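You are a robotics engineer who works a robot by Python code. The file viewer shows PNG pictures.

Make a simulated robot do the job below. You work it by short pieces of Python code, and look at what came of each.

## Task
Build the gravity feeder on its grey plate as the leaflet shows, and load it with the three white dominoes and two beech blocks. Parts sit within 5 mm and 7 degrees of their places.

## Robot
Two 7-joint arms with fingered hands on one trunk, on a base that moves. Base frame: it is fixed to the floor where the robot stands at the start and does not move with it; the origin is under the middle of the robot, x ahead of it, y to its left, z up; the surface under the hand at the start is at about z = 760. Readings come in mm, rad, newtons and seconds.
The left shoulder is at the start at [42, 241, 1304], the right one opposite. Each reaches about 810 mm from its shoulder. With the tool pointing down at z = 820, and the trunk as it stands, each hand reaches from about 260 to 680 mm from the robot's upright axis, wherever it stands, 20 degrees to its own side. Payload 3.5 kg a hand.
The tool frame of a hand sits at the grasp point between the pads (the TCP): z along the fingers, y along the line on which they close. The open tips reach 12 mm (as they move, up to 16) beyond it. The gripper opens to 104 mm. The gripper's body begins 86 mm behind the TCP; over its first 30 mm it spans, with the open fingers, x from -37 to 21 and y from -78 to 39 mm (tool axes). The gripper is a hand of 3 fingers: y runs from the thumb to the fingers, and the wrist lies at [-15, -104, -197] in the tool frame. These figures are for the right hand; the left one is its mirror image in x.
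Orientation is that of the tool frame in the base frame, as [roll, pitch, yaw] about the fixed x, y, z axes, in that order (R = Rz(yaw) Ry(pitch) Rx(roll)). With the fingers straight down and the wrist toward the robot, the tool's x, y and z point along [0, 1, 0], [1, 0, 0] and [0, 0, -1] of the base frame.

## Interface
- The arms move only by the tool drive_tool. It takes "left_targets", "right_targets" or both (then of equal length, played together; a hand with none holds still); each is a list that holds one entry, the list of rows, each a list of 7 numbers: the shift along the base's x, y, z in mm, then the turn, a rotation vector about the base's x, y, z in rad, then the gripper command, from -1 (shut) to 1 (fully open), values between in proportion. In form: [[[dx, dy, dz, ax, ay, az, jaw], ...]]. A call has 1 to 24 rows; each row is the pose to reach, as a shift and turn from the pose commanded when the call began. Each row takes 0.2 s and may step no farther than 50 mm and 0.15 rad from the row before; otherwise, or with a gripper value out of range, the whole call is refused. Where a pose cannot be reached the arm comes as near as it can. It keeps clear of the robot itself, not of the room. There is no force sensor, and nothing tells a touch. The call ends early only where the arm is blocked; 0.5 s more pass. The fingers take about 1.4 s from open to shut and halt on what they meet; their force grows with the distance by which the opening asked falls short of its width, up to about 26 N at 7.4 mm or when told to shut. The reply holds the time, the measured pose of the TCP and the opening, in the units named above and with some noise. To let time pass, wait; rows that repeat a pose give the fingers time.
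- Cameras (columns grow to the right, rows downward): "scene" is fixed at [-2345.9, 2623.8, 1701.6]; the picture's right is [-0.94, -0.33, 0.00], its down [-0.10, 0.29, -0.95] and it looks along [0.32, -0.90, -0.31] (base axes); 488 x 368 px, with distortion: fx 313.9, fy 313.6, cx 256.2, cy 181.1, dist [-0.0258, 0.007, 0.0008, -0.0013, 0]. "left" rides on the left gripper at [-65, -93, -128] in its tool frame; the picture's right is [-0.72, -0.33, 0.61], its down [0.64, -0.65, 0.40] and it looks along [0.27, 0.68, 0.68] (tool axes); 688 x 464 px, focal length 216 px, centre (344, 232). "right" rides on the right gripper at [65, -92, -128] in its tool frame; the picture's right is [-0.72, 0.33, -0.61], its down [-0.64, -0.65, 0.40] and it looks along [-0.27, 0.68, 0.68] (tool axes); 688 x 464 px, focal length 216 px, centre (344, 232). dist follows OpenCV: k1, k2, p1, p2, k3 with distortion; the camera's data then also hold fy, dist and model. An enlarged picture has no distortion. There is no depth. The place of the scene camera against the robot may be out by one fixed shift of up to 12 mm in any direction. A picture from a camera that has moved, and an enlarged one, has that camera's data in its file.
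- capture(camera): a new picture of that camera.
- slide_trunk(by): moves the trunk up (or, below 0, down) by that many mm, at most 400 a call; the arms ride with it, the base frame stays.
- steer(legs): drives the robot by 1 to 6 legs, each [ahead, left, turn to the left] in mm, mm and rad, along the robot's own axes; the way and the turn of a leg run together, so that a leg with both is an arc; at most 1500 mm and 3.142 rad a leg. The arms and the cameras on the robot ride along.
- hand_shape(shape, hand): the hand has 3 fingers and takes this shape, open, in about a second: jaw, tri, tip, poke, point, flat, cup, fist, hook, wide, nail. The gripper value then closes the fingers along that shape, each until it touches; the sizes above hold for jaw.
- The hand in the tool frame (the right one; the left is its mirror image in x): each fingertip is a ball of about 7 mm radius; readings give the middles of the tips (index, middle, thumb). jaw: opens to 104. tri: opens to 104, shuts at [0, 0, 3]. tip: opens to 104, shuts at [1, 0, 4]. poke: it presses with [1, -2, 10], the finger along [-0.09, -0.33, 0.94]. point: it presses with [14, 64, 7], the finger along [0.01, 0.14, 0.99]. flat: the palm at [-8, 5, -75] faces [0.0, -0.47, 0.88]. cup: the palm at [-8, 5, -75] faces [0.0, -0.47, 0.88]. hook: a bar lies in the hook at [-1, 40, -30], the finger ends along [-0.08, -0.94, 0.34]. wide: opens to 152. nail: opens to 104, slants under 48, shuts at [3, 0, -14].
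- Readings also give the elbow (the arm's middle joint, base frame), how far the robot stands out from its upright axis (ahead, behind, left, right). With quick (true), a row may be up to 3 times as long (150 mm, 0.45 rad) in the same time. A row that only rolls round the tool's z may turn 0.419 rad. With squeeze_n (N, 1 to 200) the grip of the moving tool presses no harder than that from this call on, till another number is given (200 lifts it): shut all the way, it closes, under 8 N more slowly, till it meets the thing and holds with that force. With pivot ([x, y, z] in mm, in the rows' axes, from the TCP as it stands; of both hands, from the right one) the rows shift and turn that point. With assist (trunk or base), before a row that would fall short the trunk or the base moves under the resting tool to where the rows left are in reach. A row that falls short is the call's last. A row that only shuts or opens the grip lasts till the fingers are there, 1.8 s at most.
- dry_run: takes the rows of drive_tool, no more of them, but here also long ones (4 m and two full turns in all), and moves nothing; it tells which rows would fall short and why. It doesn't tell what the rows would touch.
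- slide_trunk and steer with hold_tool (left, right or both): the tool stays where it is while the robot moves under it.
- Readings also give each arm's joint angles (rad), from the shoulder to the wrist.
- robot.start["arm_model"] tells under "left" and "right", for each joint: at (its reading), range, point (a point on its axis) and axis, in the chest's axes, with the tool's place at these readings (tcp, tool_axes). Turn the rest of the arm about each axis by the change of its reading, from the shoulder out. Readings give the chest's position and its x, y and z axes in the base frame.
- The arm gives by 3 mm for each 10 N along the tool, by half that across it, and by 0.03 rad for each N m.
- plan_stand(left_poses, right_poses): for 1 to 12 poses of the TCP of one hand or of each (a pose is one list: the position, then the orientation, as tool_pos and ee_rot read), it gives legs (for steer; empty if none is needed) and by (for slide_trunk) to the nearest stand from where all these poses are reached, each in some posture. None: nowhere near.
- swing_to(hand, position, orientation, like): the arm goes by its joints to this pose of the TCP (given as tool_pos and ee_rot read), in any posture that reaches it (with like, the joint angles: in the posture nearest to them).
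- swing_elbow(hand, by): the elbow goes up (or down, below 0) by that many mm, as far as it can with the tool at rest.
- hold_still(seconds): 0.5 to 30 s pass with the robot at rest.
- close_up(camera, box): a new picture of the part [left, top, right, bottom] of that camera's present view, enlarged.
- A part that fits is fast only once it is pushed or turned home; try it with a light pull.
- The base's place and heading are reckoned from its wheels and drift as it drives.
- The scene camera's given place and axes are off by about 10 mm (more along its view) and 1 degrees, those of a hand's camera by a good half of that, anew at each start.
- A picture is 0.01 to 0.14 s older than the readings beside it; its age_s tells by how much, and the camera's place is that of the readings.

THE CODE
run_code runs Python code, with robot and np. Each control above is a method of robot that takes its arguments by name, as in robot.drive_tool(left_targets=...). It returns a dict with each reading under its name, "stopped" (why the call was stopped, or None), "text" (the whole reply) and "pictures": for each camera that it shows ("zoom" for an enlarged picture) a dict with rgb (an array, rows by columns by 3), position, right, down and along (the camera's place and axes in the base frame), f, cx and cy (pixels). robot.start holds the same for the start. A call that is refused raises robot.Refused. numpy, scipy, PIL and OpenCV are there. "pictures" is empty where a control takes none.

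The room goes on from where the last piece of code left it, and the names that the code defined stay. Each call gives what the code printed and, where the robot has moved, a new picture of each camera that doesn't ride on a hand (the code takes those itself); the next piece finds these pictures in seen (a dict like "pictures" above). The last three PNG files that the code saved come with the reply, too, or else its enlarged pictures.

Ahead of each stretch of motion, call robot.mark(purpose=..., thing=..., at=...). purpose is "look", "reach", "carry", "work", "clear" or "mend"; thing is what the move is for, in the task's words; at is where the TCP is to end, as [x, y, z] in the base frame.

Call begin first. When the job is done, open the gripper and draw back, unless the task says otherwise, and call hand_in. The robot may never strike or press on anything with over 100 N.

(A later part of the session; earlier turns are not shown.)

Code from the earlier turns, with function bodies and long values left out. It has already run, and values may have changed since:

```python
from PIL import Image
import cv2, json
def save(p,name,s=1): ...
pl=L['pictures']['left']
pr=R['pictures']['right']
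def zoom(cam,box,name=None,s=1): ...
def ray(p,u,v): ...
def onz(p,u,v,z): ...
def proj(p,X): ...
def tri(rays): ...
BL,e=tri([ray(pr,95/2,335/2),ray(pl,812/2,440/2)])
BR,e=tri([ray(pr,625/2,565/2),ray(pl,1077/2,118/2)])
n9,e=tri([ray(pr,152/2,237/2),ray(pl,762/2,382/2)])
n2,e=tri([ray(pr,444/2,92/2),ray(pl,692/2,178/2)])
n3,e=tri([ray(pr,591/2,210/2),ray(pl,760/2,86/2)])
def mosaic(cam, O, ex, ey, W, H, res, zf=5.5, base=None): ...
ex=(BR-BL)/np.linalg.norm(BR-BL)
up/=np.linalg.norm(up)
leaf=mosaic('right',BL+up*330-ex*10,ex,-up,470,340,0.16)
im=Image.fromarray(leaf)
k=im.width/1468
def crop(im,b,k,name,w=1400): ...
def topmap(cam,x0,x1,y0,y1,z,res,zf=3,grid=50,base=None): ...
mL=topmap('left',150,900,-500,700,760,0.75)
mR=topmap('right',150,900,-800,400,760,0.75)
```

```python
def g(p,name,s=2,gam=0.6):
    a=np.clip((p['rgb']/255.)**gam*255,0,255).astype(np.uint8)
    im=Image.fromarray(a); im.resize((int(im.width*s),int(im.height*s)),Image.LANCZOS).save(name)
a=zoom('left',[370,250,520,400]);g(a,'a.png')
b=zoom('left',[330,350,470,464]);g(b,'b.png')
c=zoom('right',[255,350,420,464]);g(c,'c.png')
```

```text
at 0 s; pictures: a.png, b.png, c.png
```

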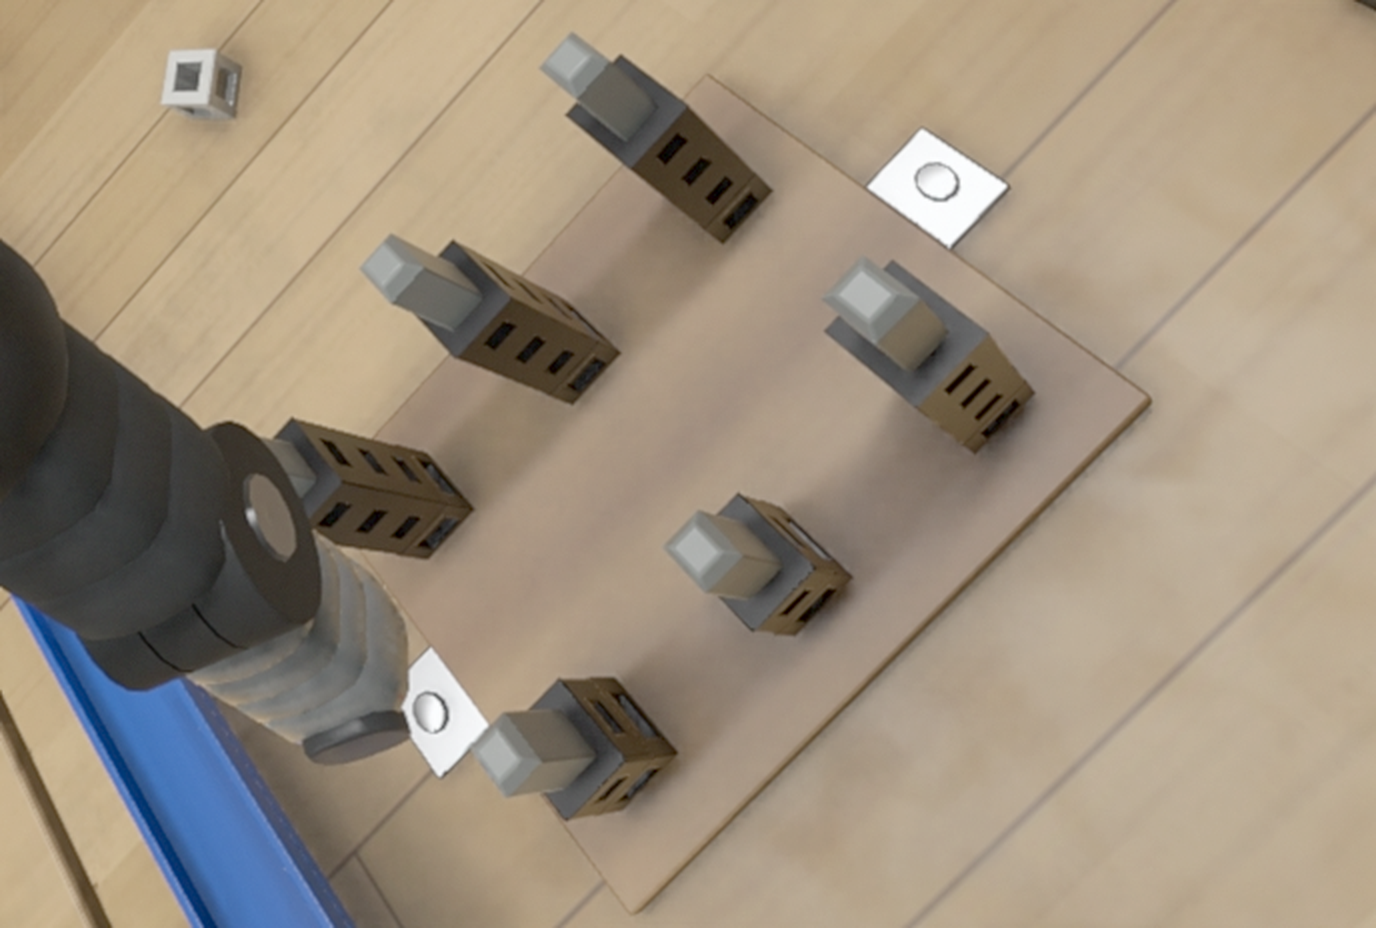

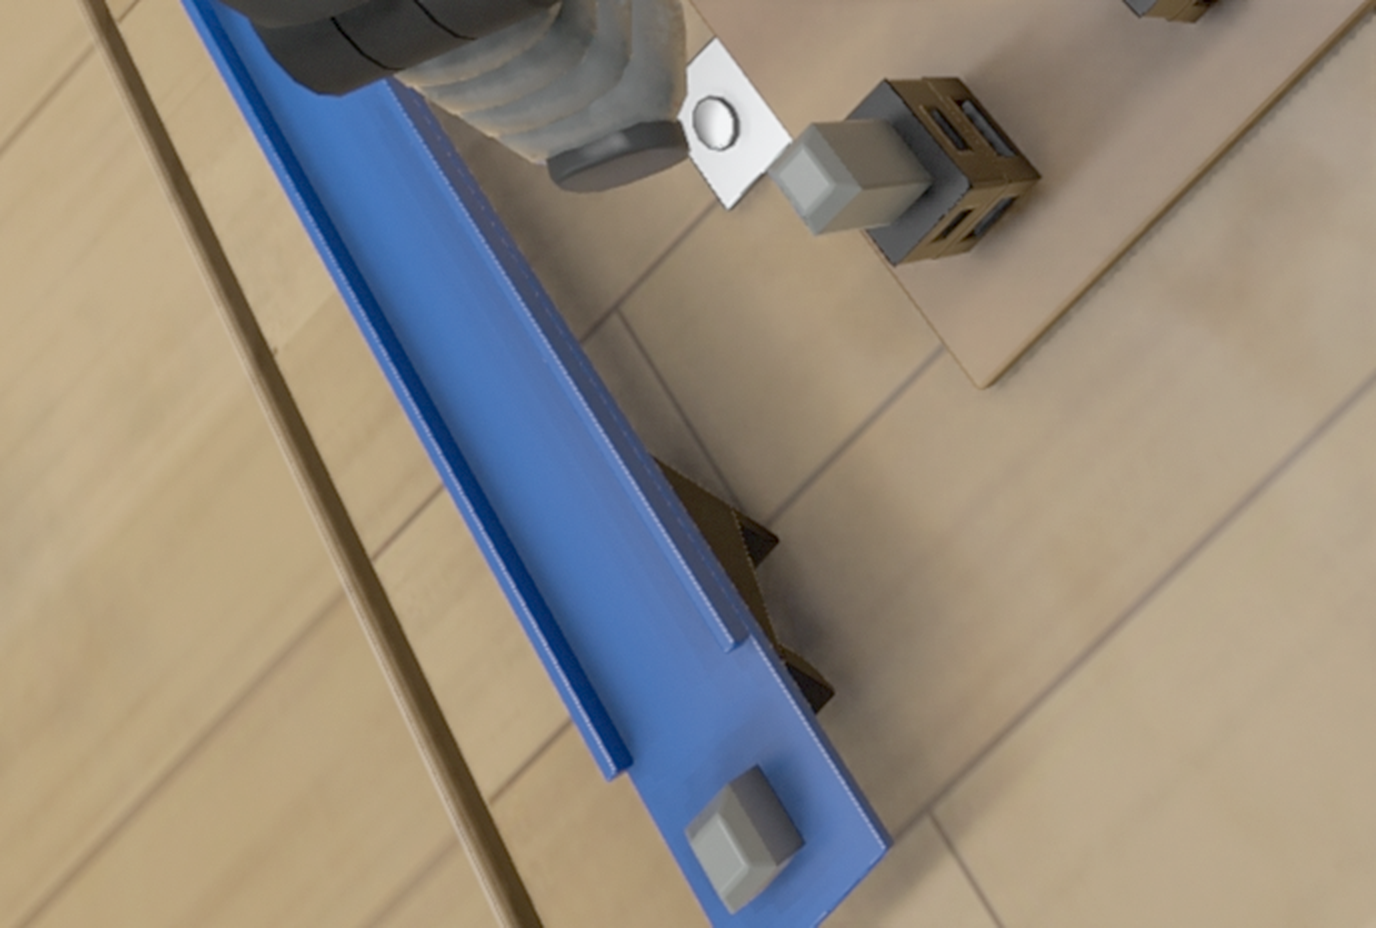

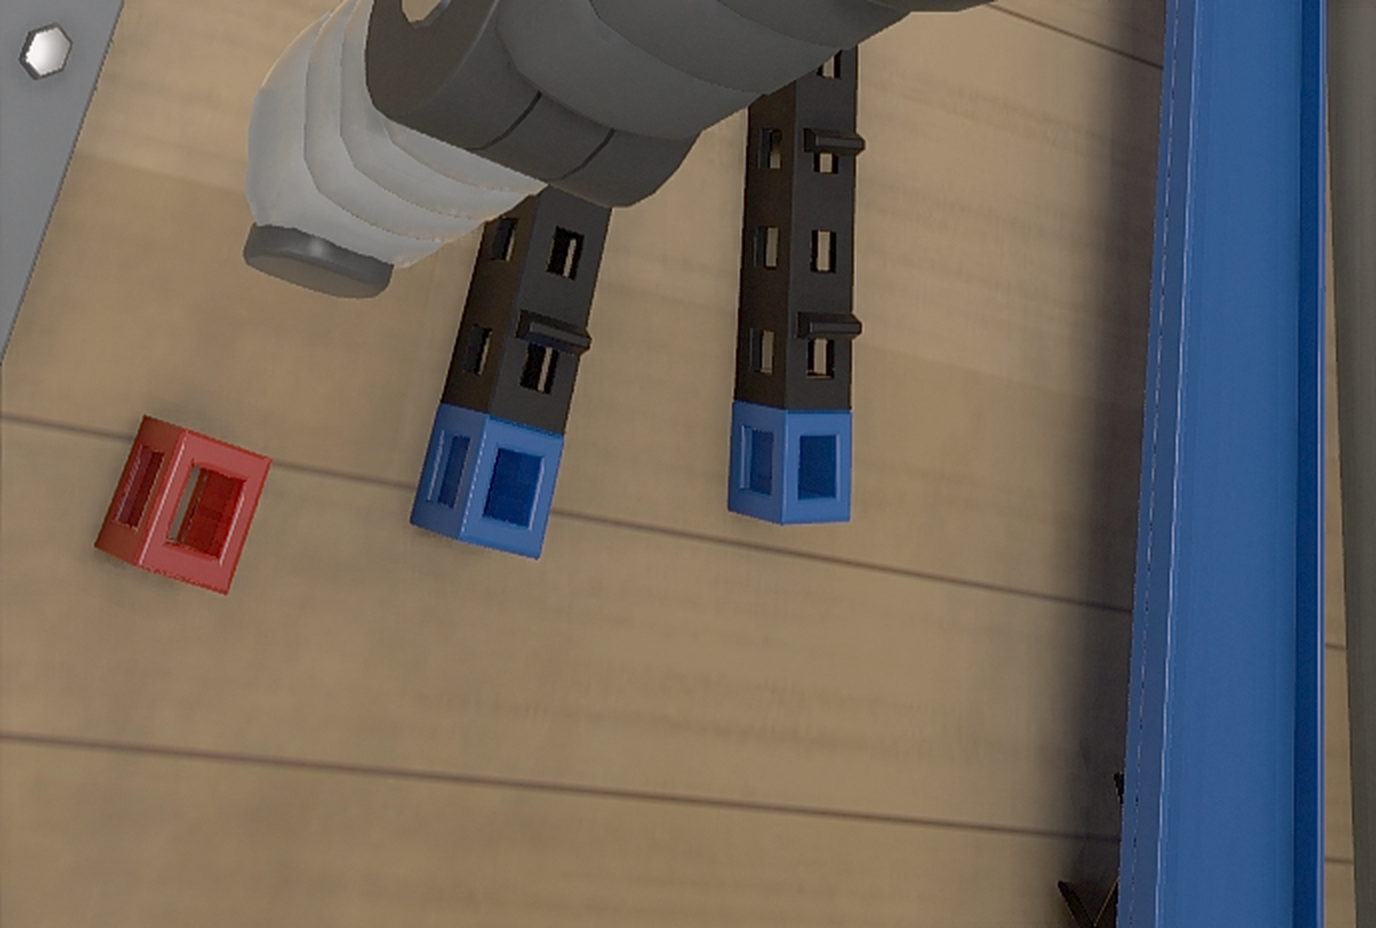

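```python
a=zoom('scene',[58,156,98,176]);g(a,'a.png',3)
b=zoom('scene',[95,135,165,180]);g(b,'b.png',3)
c=zoom('scene',[60,80,200,240]);g(c,'c.png',2.5)
print({k:v for k,v in a.items() if k!='rgb'})
print(json.dumps(robot.start['arm_model'],default=lambda o:o.tolist()))
```

```text
{'position': array([-2345.9,  2623.8,  1701.6]), 'right': array([-0.9, -0.3,  0. ]), 'down': array([-0.1,  0.3, -1. ]), 'along': array([ 0.3, -0.9, -0.3]), 'f': 3757.0, 'cx': 2389.3, 'cy': 369.3, 'age_s': 0.036}
{"left": {"at": [0.22864, 0.24941, -0.32568, 2.50717, 0.0651, -1.97397, 0.42883], "range": [[-1.15192, 2.96706], [-0.40143, 2.56563], [-2.56563, 2.56563], [0.03491, 2.51327], [-2.86234, 2.86234], [-2.00713, 2.00713], [-3.00197, 3.00197]], "point": [[20.0, 173.5, 0.0], [20.0, 240.5, 0.0], [39.9, 262.8, -85.4], [113.3, 306.0, -280.7], [172.7, 269.0, -218.6], [244.8, 196.6, -59.2], [280.5, 196.6, -101.0]], "axis": [[0.0, -1.0, 0.0], [0.974, 0.0, 0.2267], [-0.2197, -0.2468, 0.9438], [-0.2586, -0.9181, -0.3002], [-0.3806, 0.3825, -0.8419], [-0.3159, -0.9094, -0.2704], [-0.6501, -0.0001, 0.7598]], "slides": [false, false, false, false, false, false, false], "tcp": [361.2, 181.5, -249.6], "tool_axes": [[-0.0001, 1.0, 0.0001], [0.9981, 0.0001, 0.0619], [0.0619, 0.0001, -0.9981]]}, "right": {"at": [1.05767, 0.69813, -1.03428, 1.84761, 0.65485, -1.43693, 0.95487], "range": [[-1.15192, 2.96706], [-0.40143, 2.56563], [-2.56563, 2.56563], [0.03491, 2.51327], [-2.86234, 2.86234], [-2.00713, 2.00713], [-3.00197, 3.00197]], "point": [[20.0, -173.5, 0.0], [20.0, -240.5, 0.0], [80.4, -298.7, -34.0], [242.3, -415.5, -108.4], [313.0, -356.0, -93.3], [411.8, -202.8, -42.2], [447.6, -202.8, -84.0]], "axis": [[0.0, -1.0, 0.0], [-0.4908, 0.0, -0.8712], [0.6674, -0.6428, -0.376], [0.1357, -0.3915, 0.9101], [0.5219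, 0.8091, 0.2703], [0.6205, -0.5775, 0.5306], [0.6498, -0.0002, -0.7601]], "slides": [false, false, false, false, false, false, false], "tcp": [528.2, -187.8, -232.6], "tool_axes": [[-0.0001, 1.0, -0.0003], [0.9981, 0.0001, 0.0615], [0.0615, -0.0003, -0.9981]]}}
at 0 s; pictures: a.png, b.png, c.png
```

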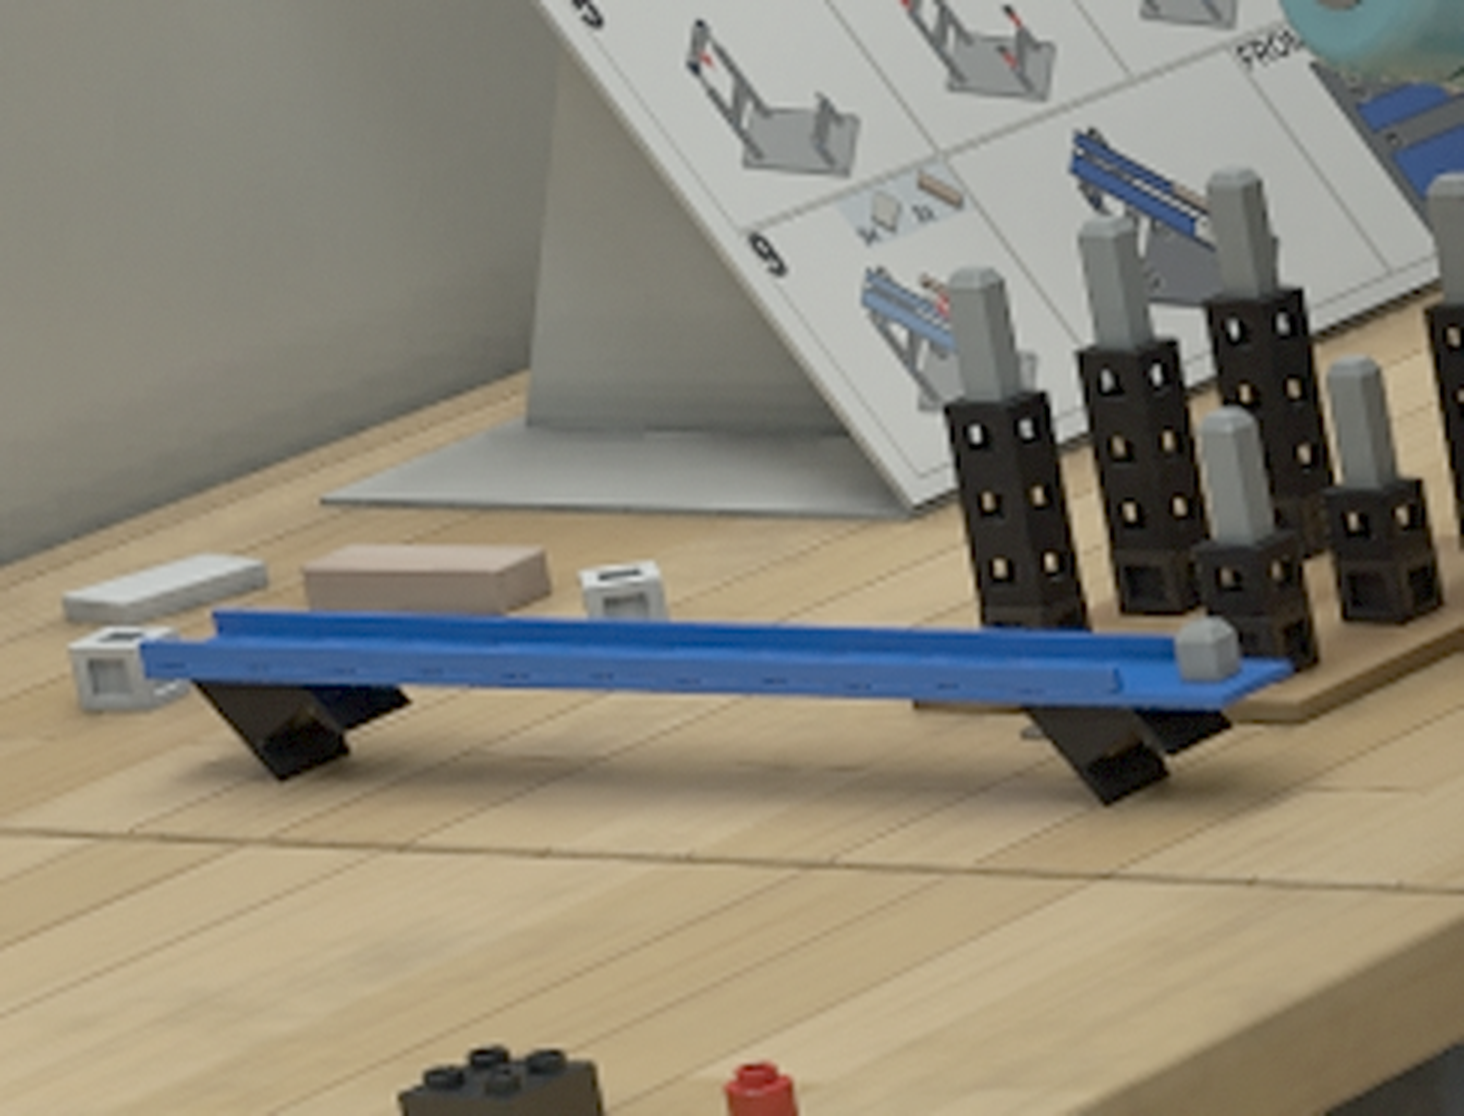

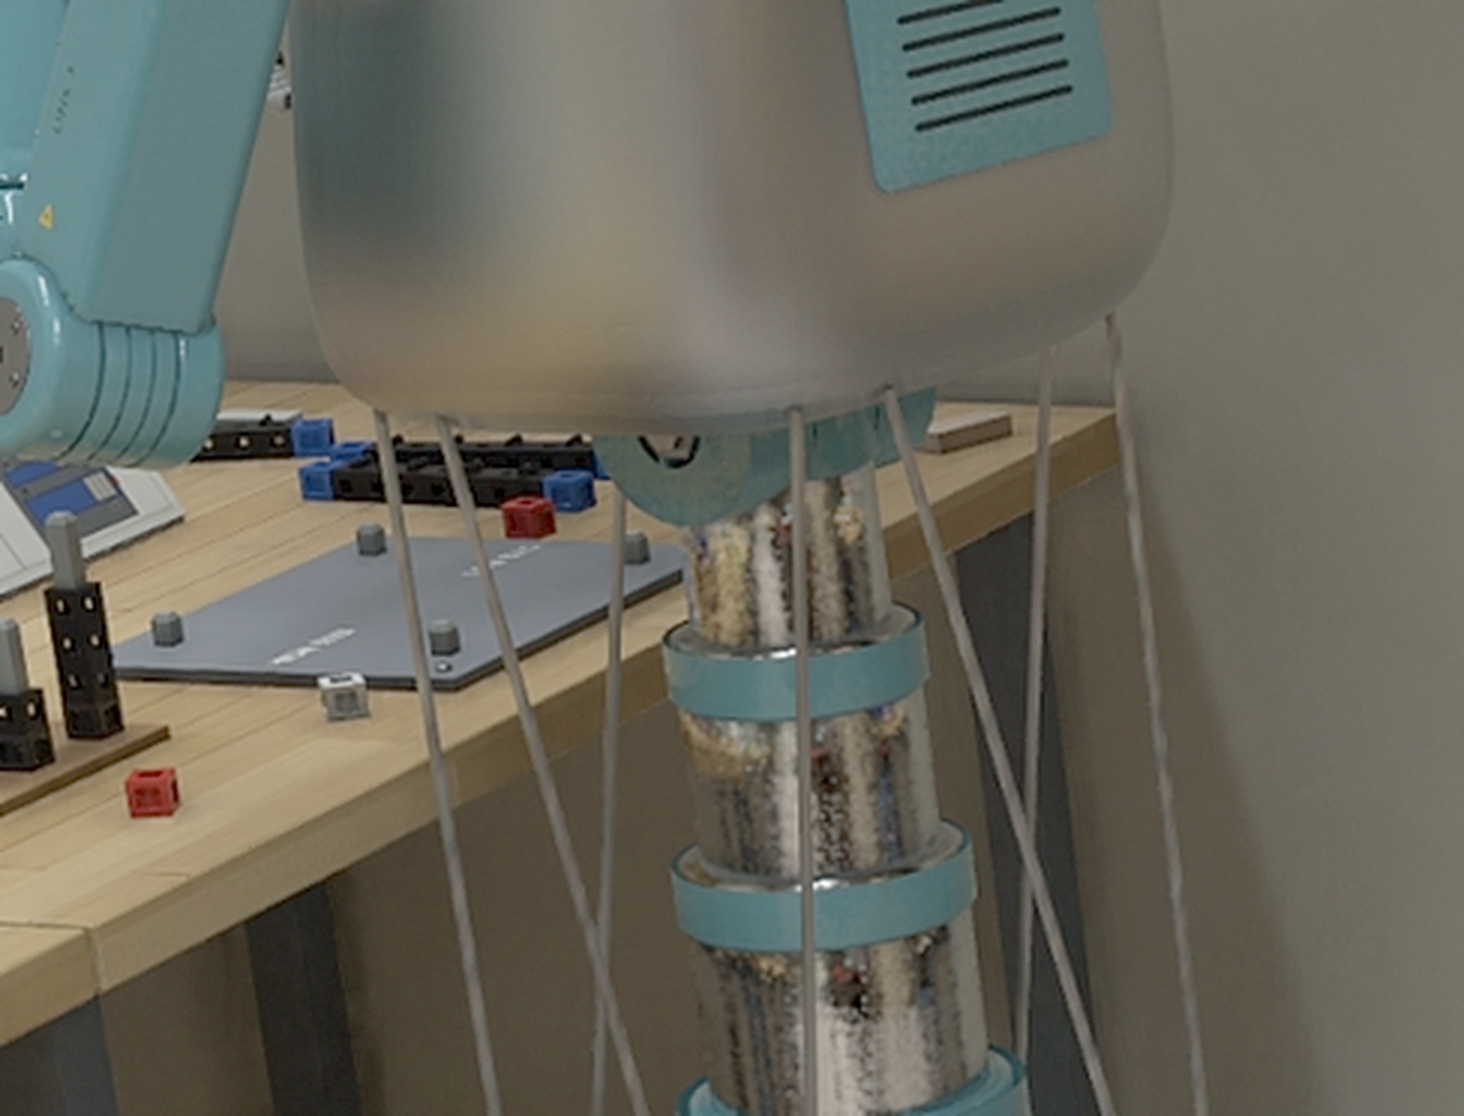

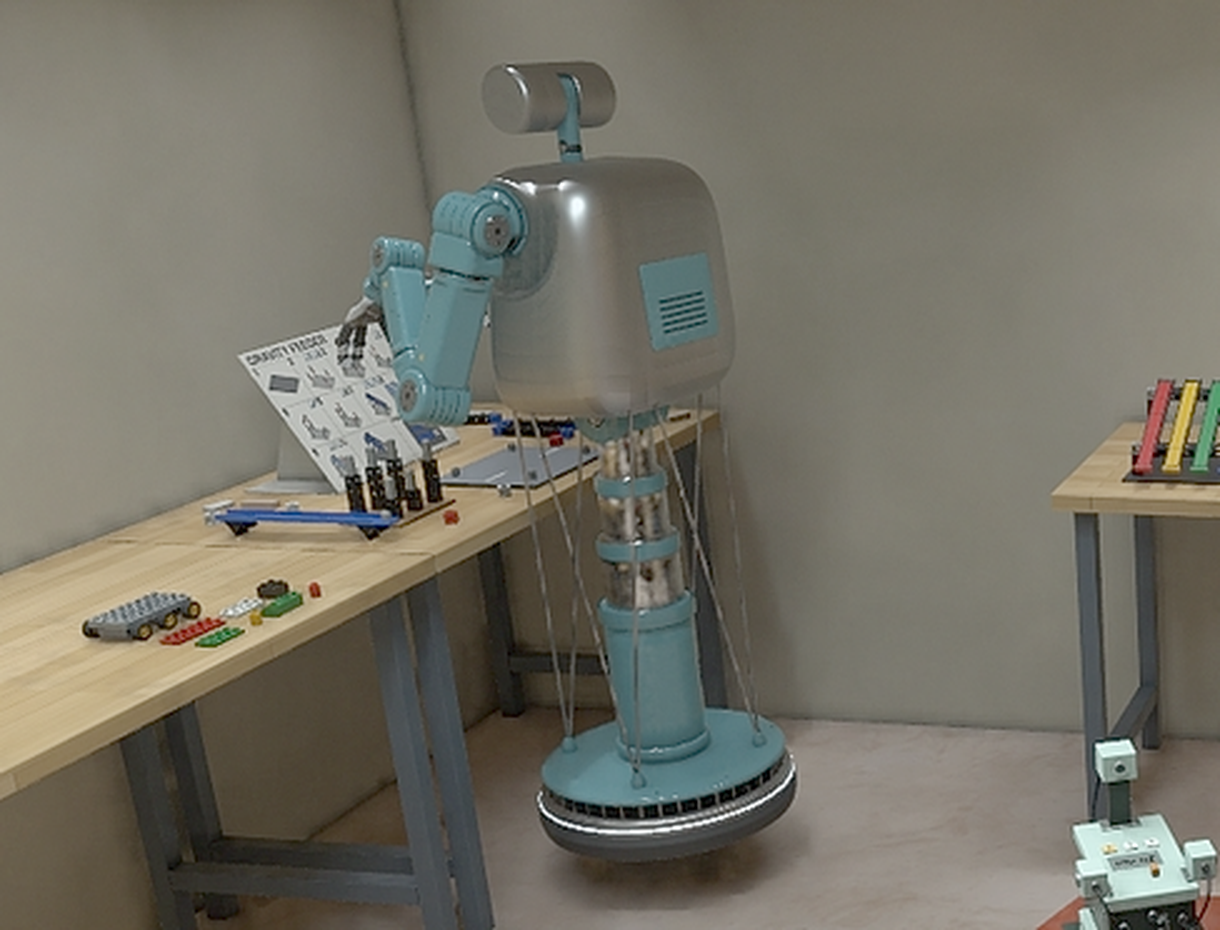

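```python
import time
np.set_printoptions(precision=4,suppress=True,linewidth=160)
t=time.time()
for i in range(4):
    r=robot.capture(camera='right'); p=r['pictures']['right']; print(p['position'],p['right'],p['along'],p['f'])
print(r.keys(),time.time()-t)
for i in range(3):
    p=zoom('left',[300,200,400,280]); print(p['position'],p['right'],p['along'],p['f'],p['cx'],p['cy'])
d=robot.dry_run(left_targets=[[[0,0,-100,0,0,0,0]]]); print(d)
print([m for m in dir(robot) if not m.startswith('_')])
```

```text
[ 442.7 -121.5 1169.8] [ 0.3274 -0.7184  0.6138] [ 0.6831 -0.2689 -0.6791] 215.7
[ 442.7 -121.5 1169.8] [ 0.3274 -0.7184  0.6138] [ 0.6831 -0.2689 -0.6791] 215.7
[ 442.7 -121.5 1169.8] [ 0.3274 -0.7184  0.6138] [ 0.6831 -0.2689 -0.6791] 215.7
[ 442.7 -121.5 1169.8] [ 0.3274 -0.7184  0.6138] [ 0.6831 -0.2689 -0.6791] 215.7
dict_keys(['stopped', 'text', 'taken', 'pictures']) 1.9186103343963623
[ 274.8  116.4 1161.8] [-0.3276 -0.7176 -0.6146] [ 0.6832  0.2695 -0.6787] 1251.2 309.2 185.6
[ 274.8  116.4 1161.8] [-0.3276 -0.7176 -0.6146] [ 0.6832  0.2695 -0.6787] 1251.2 309.2 185.6
[ 274.8  116.4 1161.8] [-0.3276 -0.7176 -0.6146] [ 0.6832  0.2695 -0.6787] 1251.2 309.2 185.6
{'stopped': None, 'text': 'every row is in reach\nleft fingertips at the last pose, as now bent (base frame): [[425.0, 175.0, 930.0], [426.0, 192.0, 929.0], [308.0, 181.0, 931.0]]', 'every row is in reach': '', 'left fingertips at the last pose, as now bent (base frame)': [[425.0, 175.0, 930.0], [426.0, 192.0, 929.0], [308.0, 181.0, 931.0]], 'pictures': {}}
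['Refused', 'start']
at 0 s; pictures: scene, 053_zoom.png, 054_zoom.png, 055_zoom.png
```

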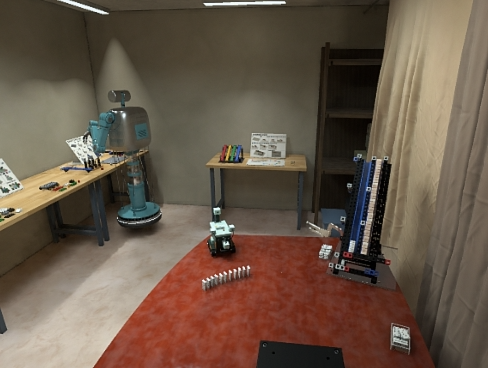

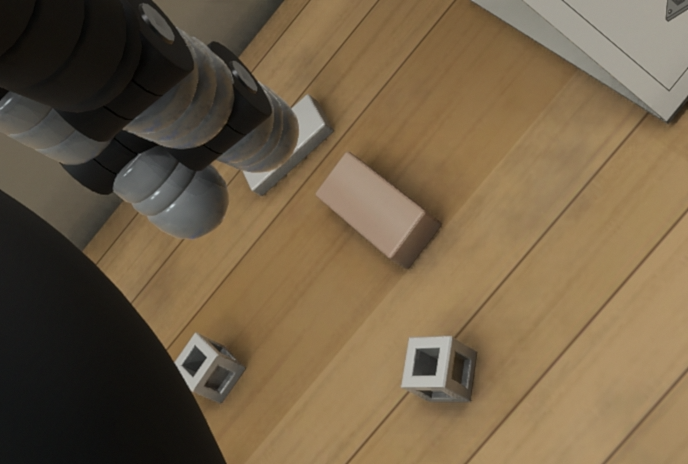

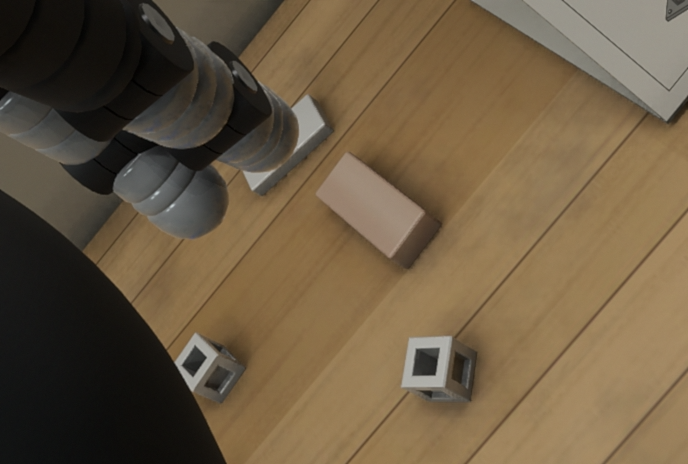

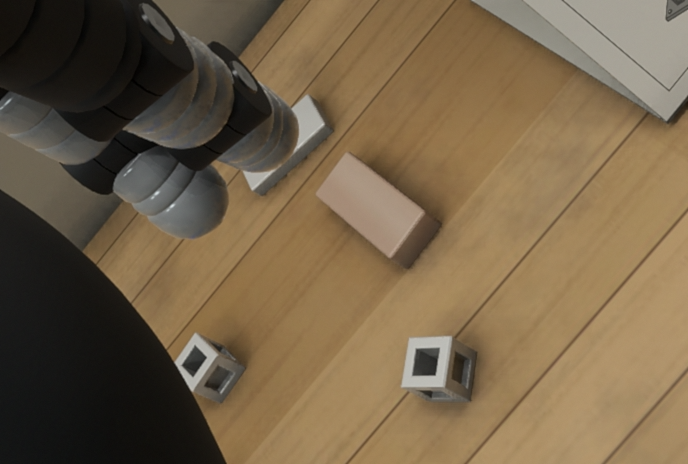

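```python
from scipy.spatial.transform import Rotation as Rot
from scipy.optimize import least_squares
np.set_printoptions(precision=1,suppress=True,linewidth=160)
def tiny(): Image.new('RGB',(8,8)).save('t.png')
A=np.array
R0=A([[0,1,0],[1,0,0],[0,0,-1.]])
def Rz(d): return Rot.from_euler('z',d,degrees=True).as_matrix()
def Rv(v): return Rot.from_rotvec(v).as_matrix()
def rv(R): return Rot.from_matrix(R).as_rotvec()
def rpy(R): return Rot.from_matrix(R).as_euler('xyz').tolist()
S=dict(robot.start)
def meas(h,s=None):
    s=s or S
    return A(s[h+'_tool_pos'],float),Rot.from_euler('xyz',s[h+'_ee_rot']).as_matrix()
AM=robot.start['arm_model']
def fk(h,q):
    m=AM[h];R=np.eye(3);t=np.zeros(3);pts=[]
    for i in range(7):
        p=A(m['point'][i]);a=A(m['axis'][i]);a=a/np.linalg.norm(a)
        pts.append(R@p+t)
        Ri=Rv(a*(q[i]-m['at'][i])); t=t+R@(p-Ri@p); R=R@Ri
    return R@A(m['tcp'])+t,R@A(m['tool_axes']).T,pts
TH=12.5
def B(u,v,z=0): return Rz(TH)@A([u,v,0.])+A([0,0,z])
def dry(h,p,R):
    p0,Rr=meas(h)
    return robot.dry_run(**{h+'_targets':[[list(p-p0)+list(rv(R@Rr.T))+[0]]]})['text'].split('\n'+h+' fingertips')[0].replace('\n',' | ')
def hyp(h,uvz,yaw,su,sv,hd):
    # bench-frame pose seen from a stand (su,sv,heading hd rel. to bench)
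    p=Rz(-hd)@(A(uvz,float)-A([su,sv,0])); return dry(h,p,Rz(yaw-hd)@R0)
for st in [(-30,-150,-12.5),(-50,-170,-20)]:
    print('stand',st)
    for nm,uvz in [('rackL',(430,169,830)),('rackR',(361,47,830)),('rackRup',(361,47,930)),('LF',(425,-321,795)),('LN',(265,-321,795)),('HF',(424,-119,830)),('HN',(264,-120,830)),('HN2',(264,-120,970))]:
        for yaw in (0,-90):
            print(nm,yaw,hyp('left',uvz,yaw,*st)[:230])
tiny()
```

```text
stand (-30, -150, -12.5)
rackL 0 every row is in reach
rackL -90 every row is in reach
rackR 0 every row is in reach
rackR -90 every row is in reach
rackRup 0 every row is in reach
rackRup -90 every row is in reach
LF 0 every row is in reach
LF -90 every row is in reach
LN 0 every row is in reach
LN -90 every row is in reach
HF 0 every row is in reach
HF -90 every row is in reach
HN 0 every row is in reach
HN -90 every row is in reach
HN2 0 left hand would fall short: row 1 (row 1: joint 4, 6 at its end (1 is at the shoulder); short by 128.0 mm and 0.192 rad; the last pose is in reach with the trunk moved by 100.0 mm; with assist the robot looks for a place from whic
HN2 -90 left hand would fall short: row 1 (row 1: joint 4 at its end (1 is at the shoulder); short by 133.0 mm and 1.292 rad; another posture of the arm reaches the last pose; with assist the robot looks for a place from which the rows ar
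stand (-50, -170, -20)
rackL 0 every row is in reach
rackL -90 every row is in reach
rackR 0 every row is in reach
rackR -90 every row is in reach
rackRup 0 left hand would fall short: row 1 (row 1: joint 4 at its end (1 is at the shoulder); short by 191.0 mm and 0.332 rad; another posture of the arm reaches the last pose; with assist the robot looks for a place from which the rows ar
rackRup -90 every row is in reach
LF 0 every row is in reach
LF -90 every row is in reach
LN 0 every row is in reach
LN -90 every row is in reach
HF 0 every row is in reach
HF -90 every row is in reach
HN 0 every row is in reach
HN -90 every row is in reach
HN2 0 left hand would fall short: row 1 (row 1: joint 4, 6 at its end (1 is at the shoulder); short by 109.0 mm and 0.332 rad; the last pose is in reach with the trunk moved by 50.0 mm; with assist the robot looks for a place from which
HN2 -90 left hand would fall short: row 1 (row 1: joint 4 at its end (1 is at the shoulder); short by 108.0 mm and 1.152 rad; another posture of the arm reaches the last pose; with assist the robot looks for a place from which the rows ar
at 0 s; pictures: scene, t.png
```

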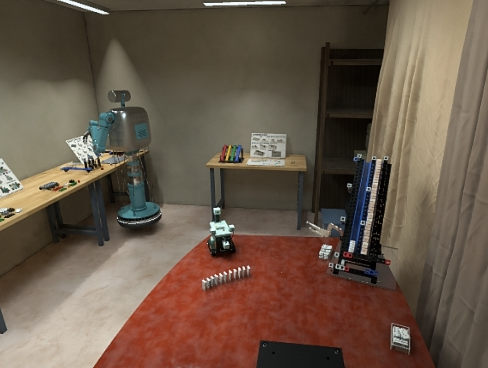

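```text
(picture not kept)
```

```python
def hires(cam,zf=3,box=None):
    b=robot.capture(camera=cam)['pictures'][cam]
    h,w=b['rgb'].shape[:2]
    l,t,r,bt=box or (0,0,w,h)
    l=max(0,int(l));t=max(0,int(t));r=min(w,int(r));bt=min(h,int(bt))
    P=dict(b);P['f']=b['f']*zf;P['cx']=(b['cx']-l)*zf;P['cy']=(b['cy']-t)*zf
    W,H=int((r-l)*zf),int((bt-t)*zf)
    acc=np.zeros((H,W,3),np.float32);wt=np.zeros((H,W),np.float32)
    U,V=np.meshgrid(np.arange(W,dtype=np.float32),np.arange(H,dtype=np.float32))
    bw,bh=int(w/zf),int(h/zf)
    nx=max(1,int(np.ceil((r-l-8)/(bw-8))));ny=max(1,int(np.ceil((bt-t-8)/(bh-8))))
    for v in (np.linspace(t,bt-bh,ny) if ny>1 else [(t+bt-bh)/2]):
        for u in (np.linspace(l,r-bw,nx) if nx>1 else [(l+r-bw)/2]):
            u=int(np.clip(u,0,w-bw));v=int(np.clip(v,0,h-bh))
            z=zoom(cam,[u,v,u+bw,v+bh]);s=z['f']/P['f']
            # pixel centres at +0.5
            qx=(U+.5-P['cx'])*s+z['cx']-.5;qy=(V+.5-P['cy'])*s+z['cy']-.5
            ww=np.clip(np.minimum(np.minimum(qx+1,w-qx),np.minimum(qy+1,h-qy)),0,30)
            acc+=cv2.remap(z['rgb'].astype(np.float32),qx,qy,cv2.INTER_CUBIC,borderMode=cv2.BORDER_REPLICATE)*ww[...,None];wt+=ww
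    P['rgb']=np.clip(acc/np.maximum(wt,1e-6)[...,None],0,255).astype(np.uint8);P['cam']=cam
    P['S']={k:v for k,v in S.items() if k not in('pictures','arm_model','text')}
    return P
V={}
V['L0']=hires('left');V['R0']=hires('right')
LOG=[]
def upd(r,show=True):
    global S
    S={**S,**r}; LOG.append({k:v for k,v in r.items() if k!='pictures'})
    if r.get('stopped'): print('STOPPED',r['stopped'])
    return r
robot.mark(purpose='reach',thing='posts on the rack',at=[371,28,1033])
r=upd(robot.steer(legs=[[3,-153,0]])); print(r['text'])
V['L1']=hires('left');V['R1']=hires('right')
g(V['L1'],'a.png',0.7,0.75);g(V['R1'],'b.png',0.7,0.75)
print(V['L1']['position'],V['R1']['position'])
```

```text
time_s: 1.9
left_tool_pos: [369.8, 32.6, 1033.5]
left_ee_rot: [-3.14, 0.0, 1.573]
left_gripper_width: 103.5
left_shape: jaw
left_fingertips: [[-5.5, 58.2, 4.0], [11.2, 59.3, 3.4], [-0.4, -59.2, 1.8]]
left_joint angles: [0.229, 0.25, -0.326, 2.508, 0.065, -1.974, 0.429]
left_elbow: [123.0, 160.0, 1015.2]
right_tool_pos: [537.9, -336.5, 1039.5]
right_ee_rot: [-3.141, 0.001, 1.573]
right_gripper_width: 103.5
right_shape: jaw
right_fingertips: [[5.7, 57.8, 2.8], [-10.9, 58.8, 3.9], [-0.1, -59.3, 1.5]]
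right_joint angles: [1.058, 0.698, -1.035, 1.848, 0.654, -1.436, 0.955]
right_elbow: [260.1, -563.5, 1181.8]
trunk travel left (down, up): [-399.0, 355.0]
robot x, y, heading: [-1.9, -147.8, 0.006]
stands out: [611.0, 240.0, 369.0, 489.0]
chest position: [25.5, -149.8, 1304.3]
chest axes: [[0.9981, 0.0018, -0.0619], [-0.0018, 1.0, -0.0003], [0.0619, 0.0004, 0.9981]]
[ 279.2  -31.7 1161.4] [ 445.8 -271.1 1169.3]
at 2 s; pictures: scene, a.png, b.png
```

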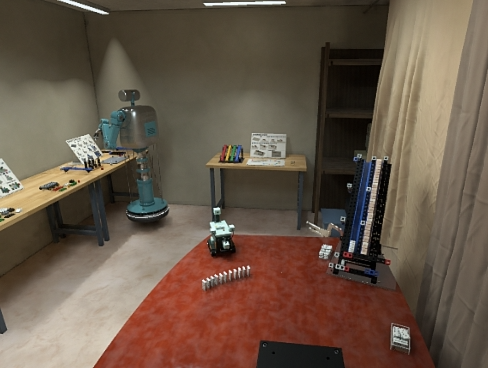

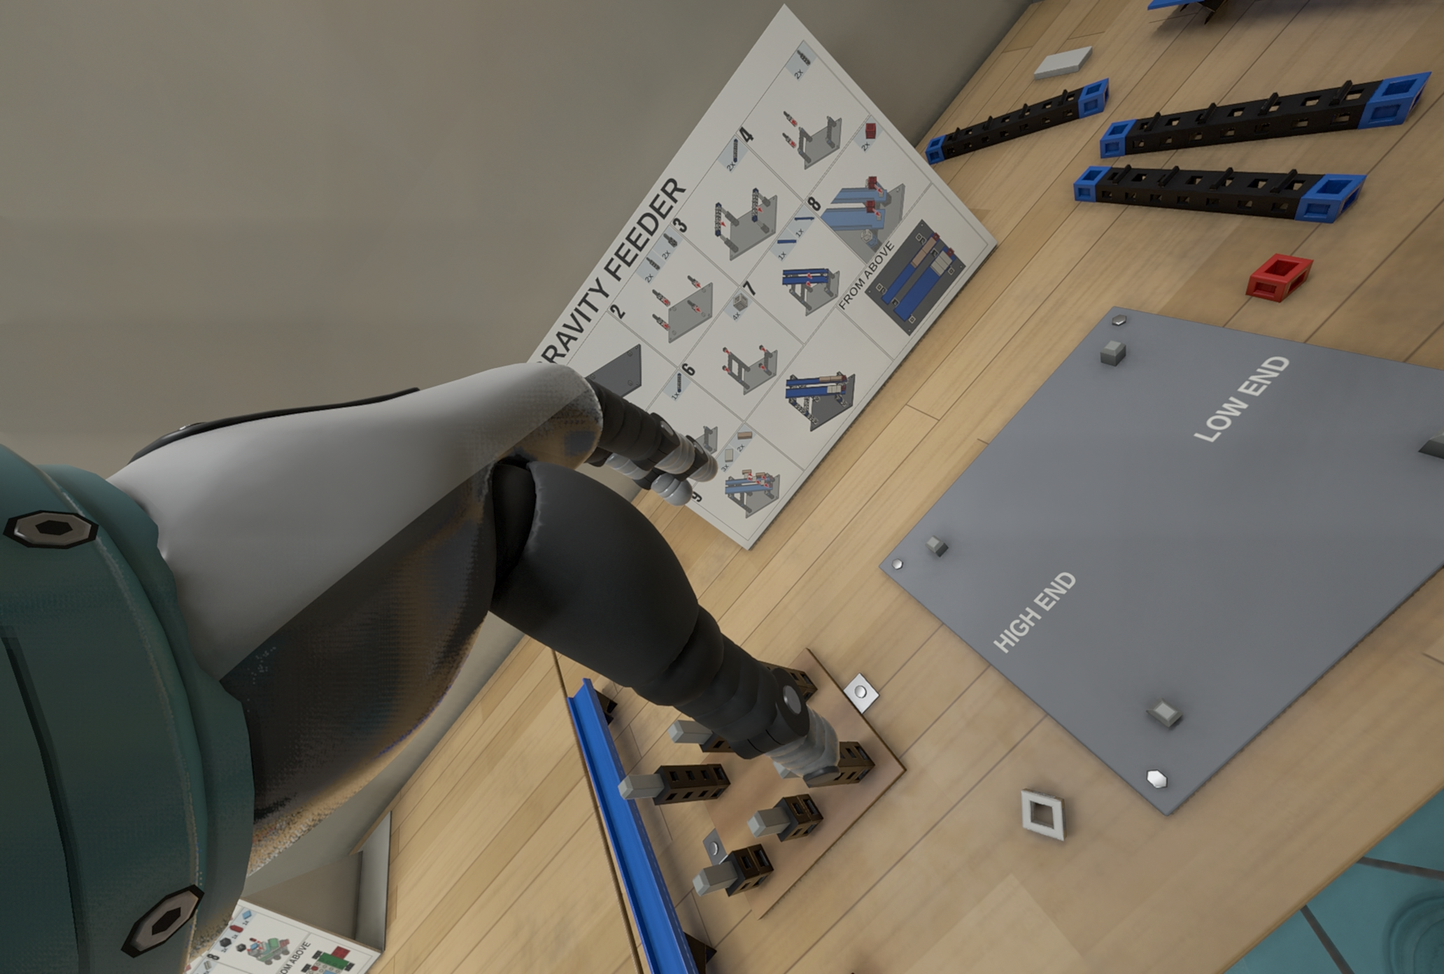

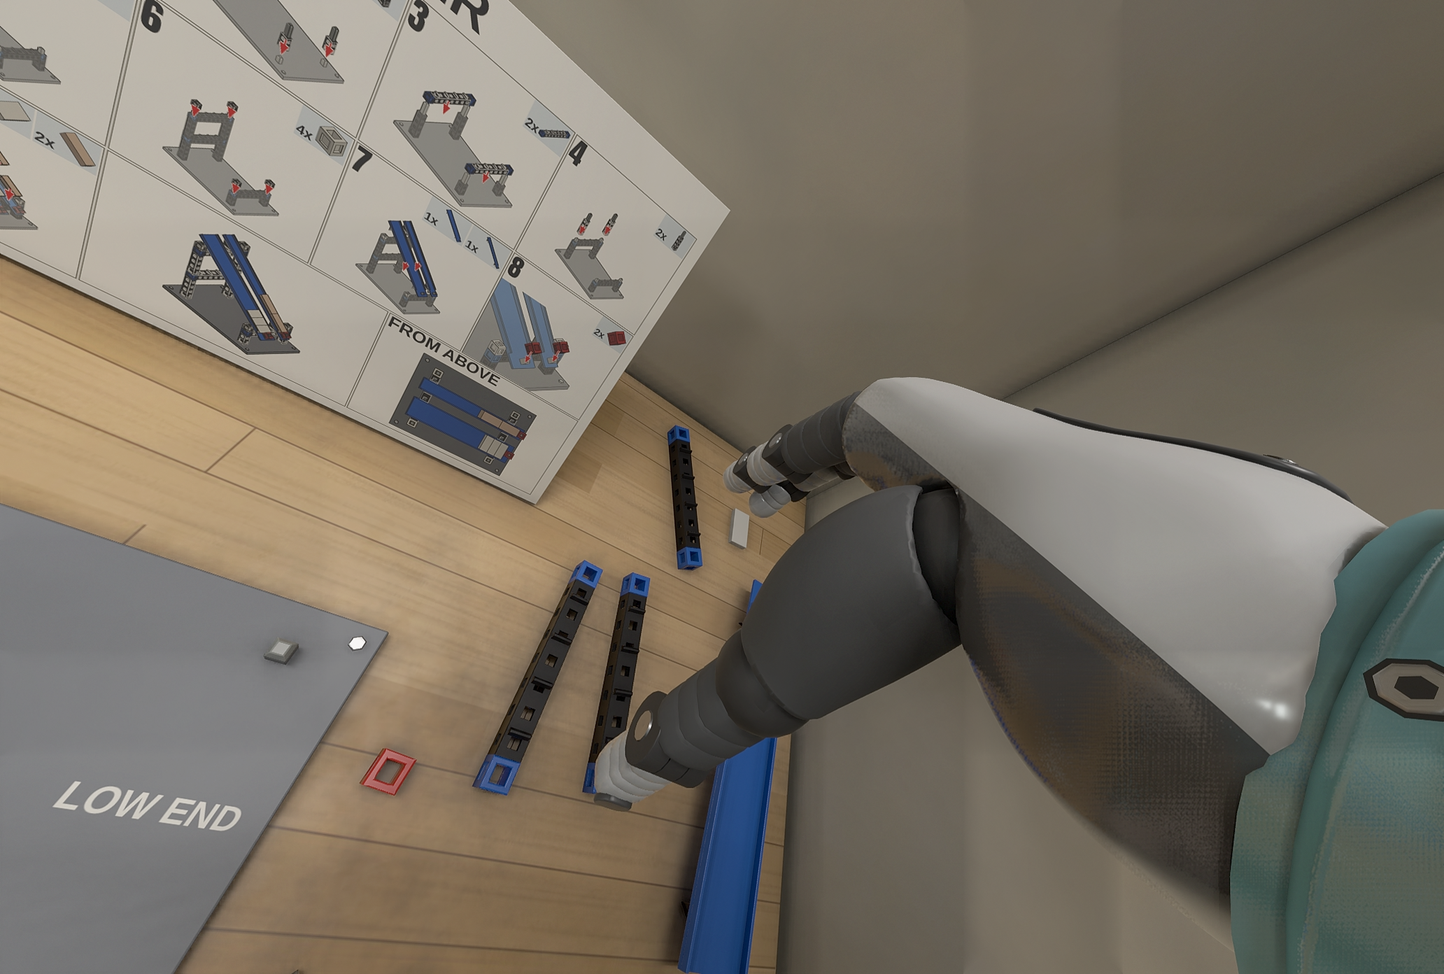

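```python
from scipy.ndimage import map_coordinates, gaussian_filter1d
HF_=A([[0,3,2,1],[4,5,6,7],[0,1,5,4],[1,2,6,5],[2,3,7,6],[3,0,4,7]])
HE_=A([[0,1],[1,2],[2,3],[3,0],[4,5],[5,6],[6,7],[7,4],[0,4],[1,5],[2,6],[3,7]])
SQ=A([[-1,-1],[1,-1],[1,1],[-1,1.]])/2
def hexa(a,b,z0,z1,c=(0,0),a2=None,b2=None):
    a2=a if a2 is None else a2; b2=b if b2 is None else b2
    return np.vstack([np.c_[SQ*[a,b]+c,[z0]*4],np.c_[SQ*[a2,b2]+c,[z1]*4]])
class M:
    def __init__(s,h=(),l=()):
        s.h=A(h,float).reshape(-1,8,3); s.l=A(l,float).reshape(-1,2,3)
    def T(s,R,t): return M(s.h@R.T+t,s.l@R.T+t)
    def __add__(s,o): return M(np.concatenate([s.h,o.h]),np.concatenate([s.l,o.l]))
    def segs(s): return np.concatenate([s.h[:,HE_].reshape(-1,2,3),s.l])
def quad(c,e1,e2):
    q=A(c,float)+SQ[:,:1]*A(e1,float)+SQ[:,1:]*A(e2,float); return [[q[i],q[(i+1)%4]] for i in range(4)]
def occl(m,o,X,eps=0.05):
    if len(m.h)==0: return np.zeros(len(X),bool)
    F=m.h[:,HF_]; n=np.cross(F[:,:,2]-F[:,:,0],F[:,:,3]-F[:,:,1]); n/=np.linalg.norm(n,axis=-1,keepdims=True)+1e-12
    cen=m.h.mean(1)[:,None]; n*=np.sign(((F.mean(2)-cen)*n).sum(-1))[...,None]
    d=(F.mean(2)*n).sum(-1)-eps
    num=d-n@o; den=np.einsum('kfc,nc->nkf',n,X-o); den=np.where(abs(den)<1e-9,1e-9,den)
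    t=num[None]/den
    t0=np.where(den<0,t,-1e9).max(-1); t1=np.where(den>0,t,1e9).min(-1)
    return ((t0<t1)&(t0<1)&(t1>0)).any(1)
def camof(P):
    if 'R' not in P:
        P['Rn']=Rot.from_matrix(np.c_[P['right'],P['down'],P['along']]).as_matrix(); P['tn']=A(P['position'],float)
        P['R'],P['t']=P['Rn'].copy(),P['tn'].copy()
    return P['R'],P['t']
def pj(P,X,c=None):
    R,t=c or camof(P); Y=(A(X,float)-t)@R
    return np.stack([P['cx']-.5+P['f']*Y[...,0]/Y[...,2],P['cy']-.5+P['f']*Y[...,1]/Y[...,2]],-1)
def rayP(P,u,v):
    R,t=camof(P); d=R@A([(u+.5-P['cx'])/P['f'],(v+.5-P['cy'])/P['f'],1]); return t,d/np.linalg.norm(d)
def onZ(P,u,v,z):
    o,d=rayP(P,u,v); return o+d*(z-o[2])/d[2]
def samples(P,m,c=None,step=7,occ=None,usemask=True):
    R,t=c or camof(P); sg=m.segs(); ok=(((sg-t)@R[:,2])>20).all(1)
    uv=pj(P,sg,(R,t)); Ln=np.linalg.norm(uv[:,1]-uv[:,0],axis=1)
    I=[];Fr=[]
    for i in np.where(ok&(Ln>6))[0]:
        n=int(np.clip(Ln[i]/step,1,60)); mg=min(0.3,3/Ln[i]); I+=[i]*n; Fr+=list(mg+(1-2*mg)*(np.arange(n)+.5)/n)
    I=A(I,int);Fr=A(Fr)
    if len(I)==0: return I,Fr
    X=sg[I,0]+(sg[I,1]-sg[I,0])*Fr[:,None]; q=pj(P,X,(R,t)); H,W=P['rgb'].shape[:2]
    k=(q[:,0]>4)&(q[:,0]<W-5)&(q[:,1]>4)&(q[:,1]<H-5); I,Fr,X,q=I[k],Fr[k],X[k],q[k]
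    k=~occl(m if occ is None else m+occ,t,X)
    if usemask and 'mask' in P: k&=~P['mask'][q[:,1].astype(int),q[:,0].astype(int)]
    return I[k],Fr[k]
def gimg(P):
    if 'G' not in P: P['G']=cv2.GaussianBlur(((P['rgb'].astype(np.float32)+2)/255.)**0.55*255,(0,0),0.8)
    return P['G']
def search(P,m,w,c=None,occ=None,thr=1.2):
    I,Fr=samples(P,m,c,occ=occ)
    if len(I)==0: return None
    sg=m.segs(); X=sg[I,0]+(sg[I,1]-sg[I,0])*Fr[:,None]; q=pj(P,X,c)
    tg=pj(P,sg[I,1],c)-pj(P,sg[I,0],c); tg/=np.linalg.norm(tg,axis=1,keepdims=True); n=np.c_[-tg[:,1],tg[:,0]]
    s=np.arange(-w-1.5,w+1.51,0.5); G=gimg(P); pr=0
    for a in(-3,-1.5,0,1.5,3):
        p=(q[:,None]+n[:,None]*s[None,:,None]+tg[:,None]*a).astype(np.float32)
        pr=pr+cv2.remap(G,p[...,0],p[...,1],cv2.INTER_LINEAR,borderMode=cv2.BORDER_REPLICATE)/5
    gr=np.linalg.norm(pr[:,2:]-pr[:,:-2],axis=-1)/1.732; s=s[1:-1]
    pk=np.zeros_like(gr,bool); pk[:,1:-1]=(gr[:,1:-1]>=gr[:,:-2])&(gr[:,1:-1]>gr[:,2:])
    sc=np.sqrt(gr)*pk*np.exp(-s**2/(2*(w*0.8)**2)); j=sc.argmax(1).clip(1,len(s)-2); r=np.arange(len(j))
    g0,g1,g2=gr[r,j-1],gr[r,j],gr[r,j+1]; d=s[j]+0.5*np.clip(0.5*(g0-g2)/(g0-2*g1+g2-1e-9),-1,1)
    k=(sc[r,j]>0)&(g1>thr)
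    return dict(I=I[k],F=Fr[k],q=(q+n*d[:,None])[k],n=n[k],w=np.clip(g1[k]/5,0,1),N=len(I))
def resid(P,m,o,c=None):
    sg=m.segs(); X=sg[o['I'],0]+(sg[o['I'],1]-sg[o['I'],0])*o['F'][:,None]
    return ((pj(P,X,c)-o['q'])*o['n']).sum(1)
def fit(fn,x0,sig,ws=(12,8,5,3,2),occ=None,extra=None,verbose=True):
    # fn(x)-> list of (P,model,cam or None)
    x0=A(x0,float);sig=A(sig,float);x=x0.copy()
    for w in ws:
        obs=[search(P,m,w,c,occ) for P,m,c in fn(x)]
        fs=max(0.6,w/4)
        for it in range(3):
            def rr(x): return [resid(P,m,o,c) for (P,m,c),o in zip(fn(x),obs) if o is not None]
            r0=np.concatenate(rr(x)); W=np.concatenate([o['w'] for o in obs if o is not None])/np.sqrt(1+(r0/fs)**2)/2.0
            def F(x):
                out=[np.concatenate(rr(x))*W,(x-x0)/sig]
                if extra: out.append(extra(x))
                return np.concatenate(out)
            f0=F(x);J=np.stack([(F(x+np.eye(len(x))[i]*1e-3*min(sig[i],1))-f0)/(1e-3*min(sig[i],1)) for i in range(len(x))],1)
            x=x-np.linalg.lstsq(J,f0,rcond=None)[0]
    sd=np.sqrt(np.diag(np.linalg.inv(J.T@J)))
    if verbose: print('fit',[(o['N'],int((abs(resid(P,m,o,c))<1.2).sum()),round(float(np.median(abs(resid(P,m,o,c)))),2)) if o is not None and len(o['I']) else None for (P,m,c),o in zip(fn(x),obs)])
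    return x,sd
def draw(P,m,name=None,c=None,box=None,pad=40,wmax=1100,gam=0.6,pts=None,occ=None):
    I,Fr=samples(P,m,c,step=5,usemask=False,occ=occ); sg=m.segs(); q=pj(P,sg[I,0]+(sg[I,1]-sg[I,0])*Fr[:,None],c) if len(I) else np.zeros((0,2))
    H,W=P['rgb'].shape[:2]
    if box is None: box=[q[:,0].min()-pad,q[:,1].min()-pad,q[:,0].max()+pad,q[:,1].max()+pad] if len(q) else [0,0,W,H]
    l,t,r,b=[int(v) for v in (max(0,box[0]),max(0,box[1]),min(W,box[2]),min(H,box[3]))]
    s=min(wmax/(r-l),wmax*0.75/(b-t),4)
    im=cv2.resize(np.clip((P['rgb'][t:b,l:r]/255.)**gam*255,0,255).astype(np.uint8),None,fx=s,fy=s,interpolation=cv2.INTER_CUBIC)
    for u,v in q:
        col=(255,160,0) if ('mask' in P and P['mask'][int(v),int(u)]) else (0,255,0)
        cv2.circle(im,(int(((u+.5-l)*s-.5)*16),int(((v+.5-t)*s-.5)*16)),12,col,-1,cv2.LINE_AA,4)
    if pts is not None:
        for u,v in pj(P,A(pts,float).reshape(-1,3),c): cv2.drawMarker(im,(int((u+.5-l)*s),int((v+.5-t)*s)),(255,0,255),cv2.MARKER_CROSS,14,1)
    if name: Image.fromarray(im).save(name)
    draw.last=(l,t,s)
    return im
def side(ims,name):
    h=max(i.shape[0] for i in ims); Image.fromarray(np.hstack([np.pad(i,((0,h-i.shape[0]),(0,4),(0,0))) for i in ims])).save(name)
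def peg(z0,h,c=(0,0),a=12,ch=2.5,cz=3):
    return [hexa(a,a,z0,z0+h-cz,c),hexa(a,a,z0+h-cz,z0+h,c,a-2*ch,a-2*ch)]
P=V['L1']
for nm,(u,v) in dict(c1=(880,567),c2=(1167,813),c3=(1114,307),HF=(934,541),HN=(1164,710),LF=(1113,347)).items():
    p=onZ(P,u/.7,v/.7,766 if nm[0]=='c' else 780); print(nm,p,Rz(-TH)@p)
a=zoom('left',[420,235,475,285]);b=zoom('left',[520,320,585,395]);c=zoom('right',[105,285,195,335])
side([np.array(Image.fromarray(np.clip((p['rgb']/255.)**.6*255,0,255).astype(np.uint8))) for p in(a,b,c)],'a.png')
```

```text
c1 [464.9  22.2 766. ] [458.6 -78.9 766. ]
c2 [251.8 -25.9 766. ] [240.2 -79.8 766. ]
c3 [ 527.8 -260.6  766. ] [ 458.9 -368.6  766. ]
HF [449.  -28.3 780. ] [ 432.2 -124.8  780. ]
HN [290.  -62.1 780. ] [ 269.7 -123.4  780. ]
LF [ 491.4 -225.   780. ] [ 431.  -326.1  780. ]
at 2 s; pictures: none, as the robot has not moved
```

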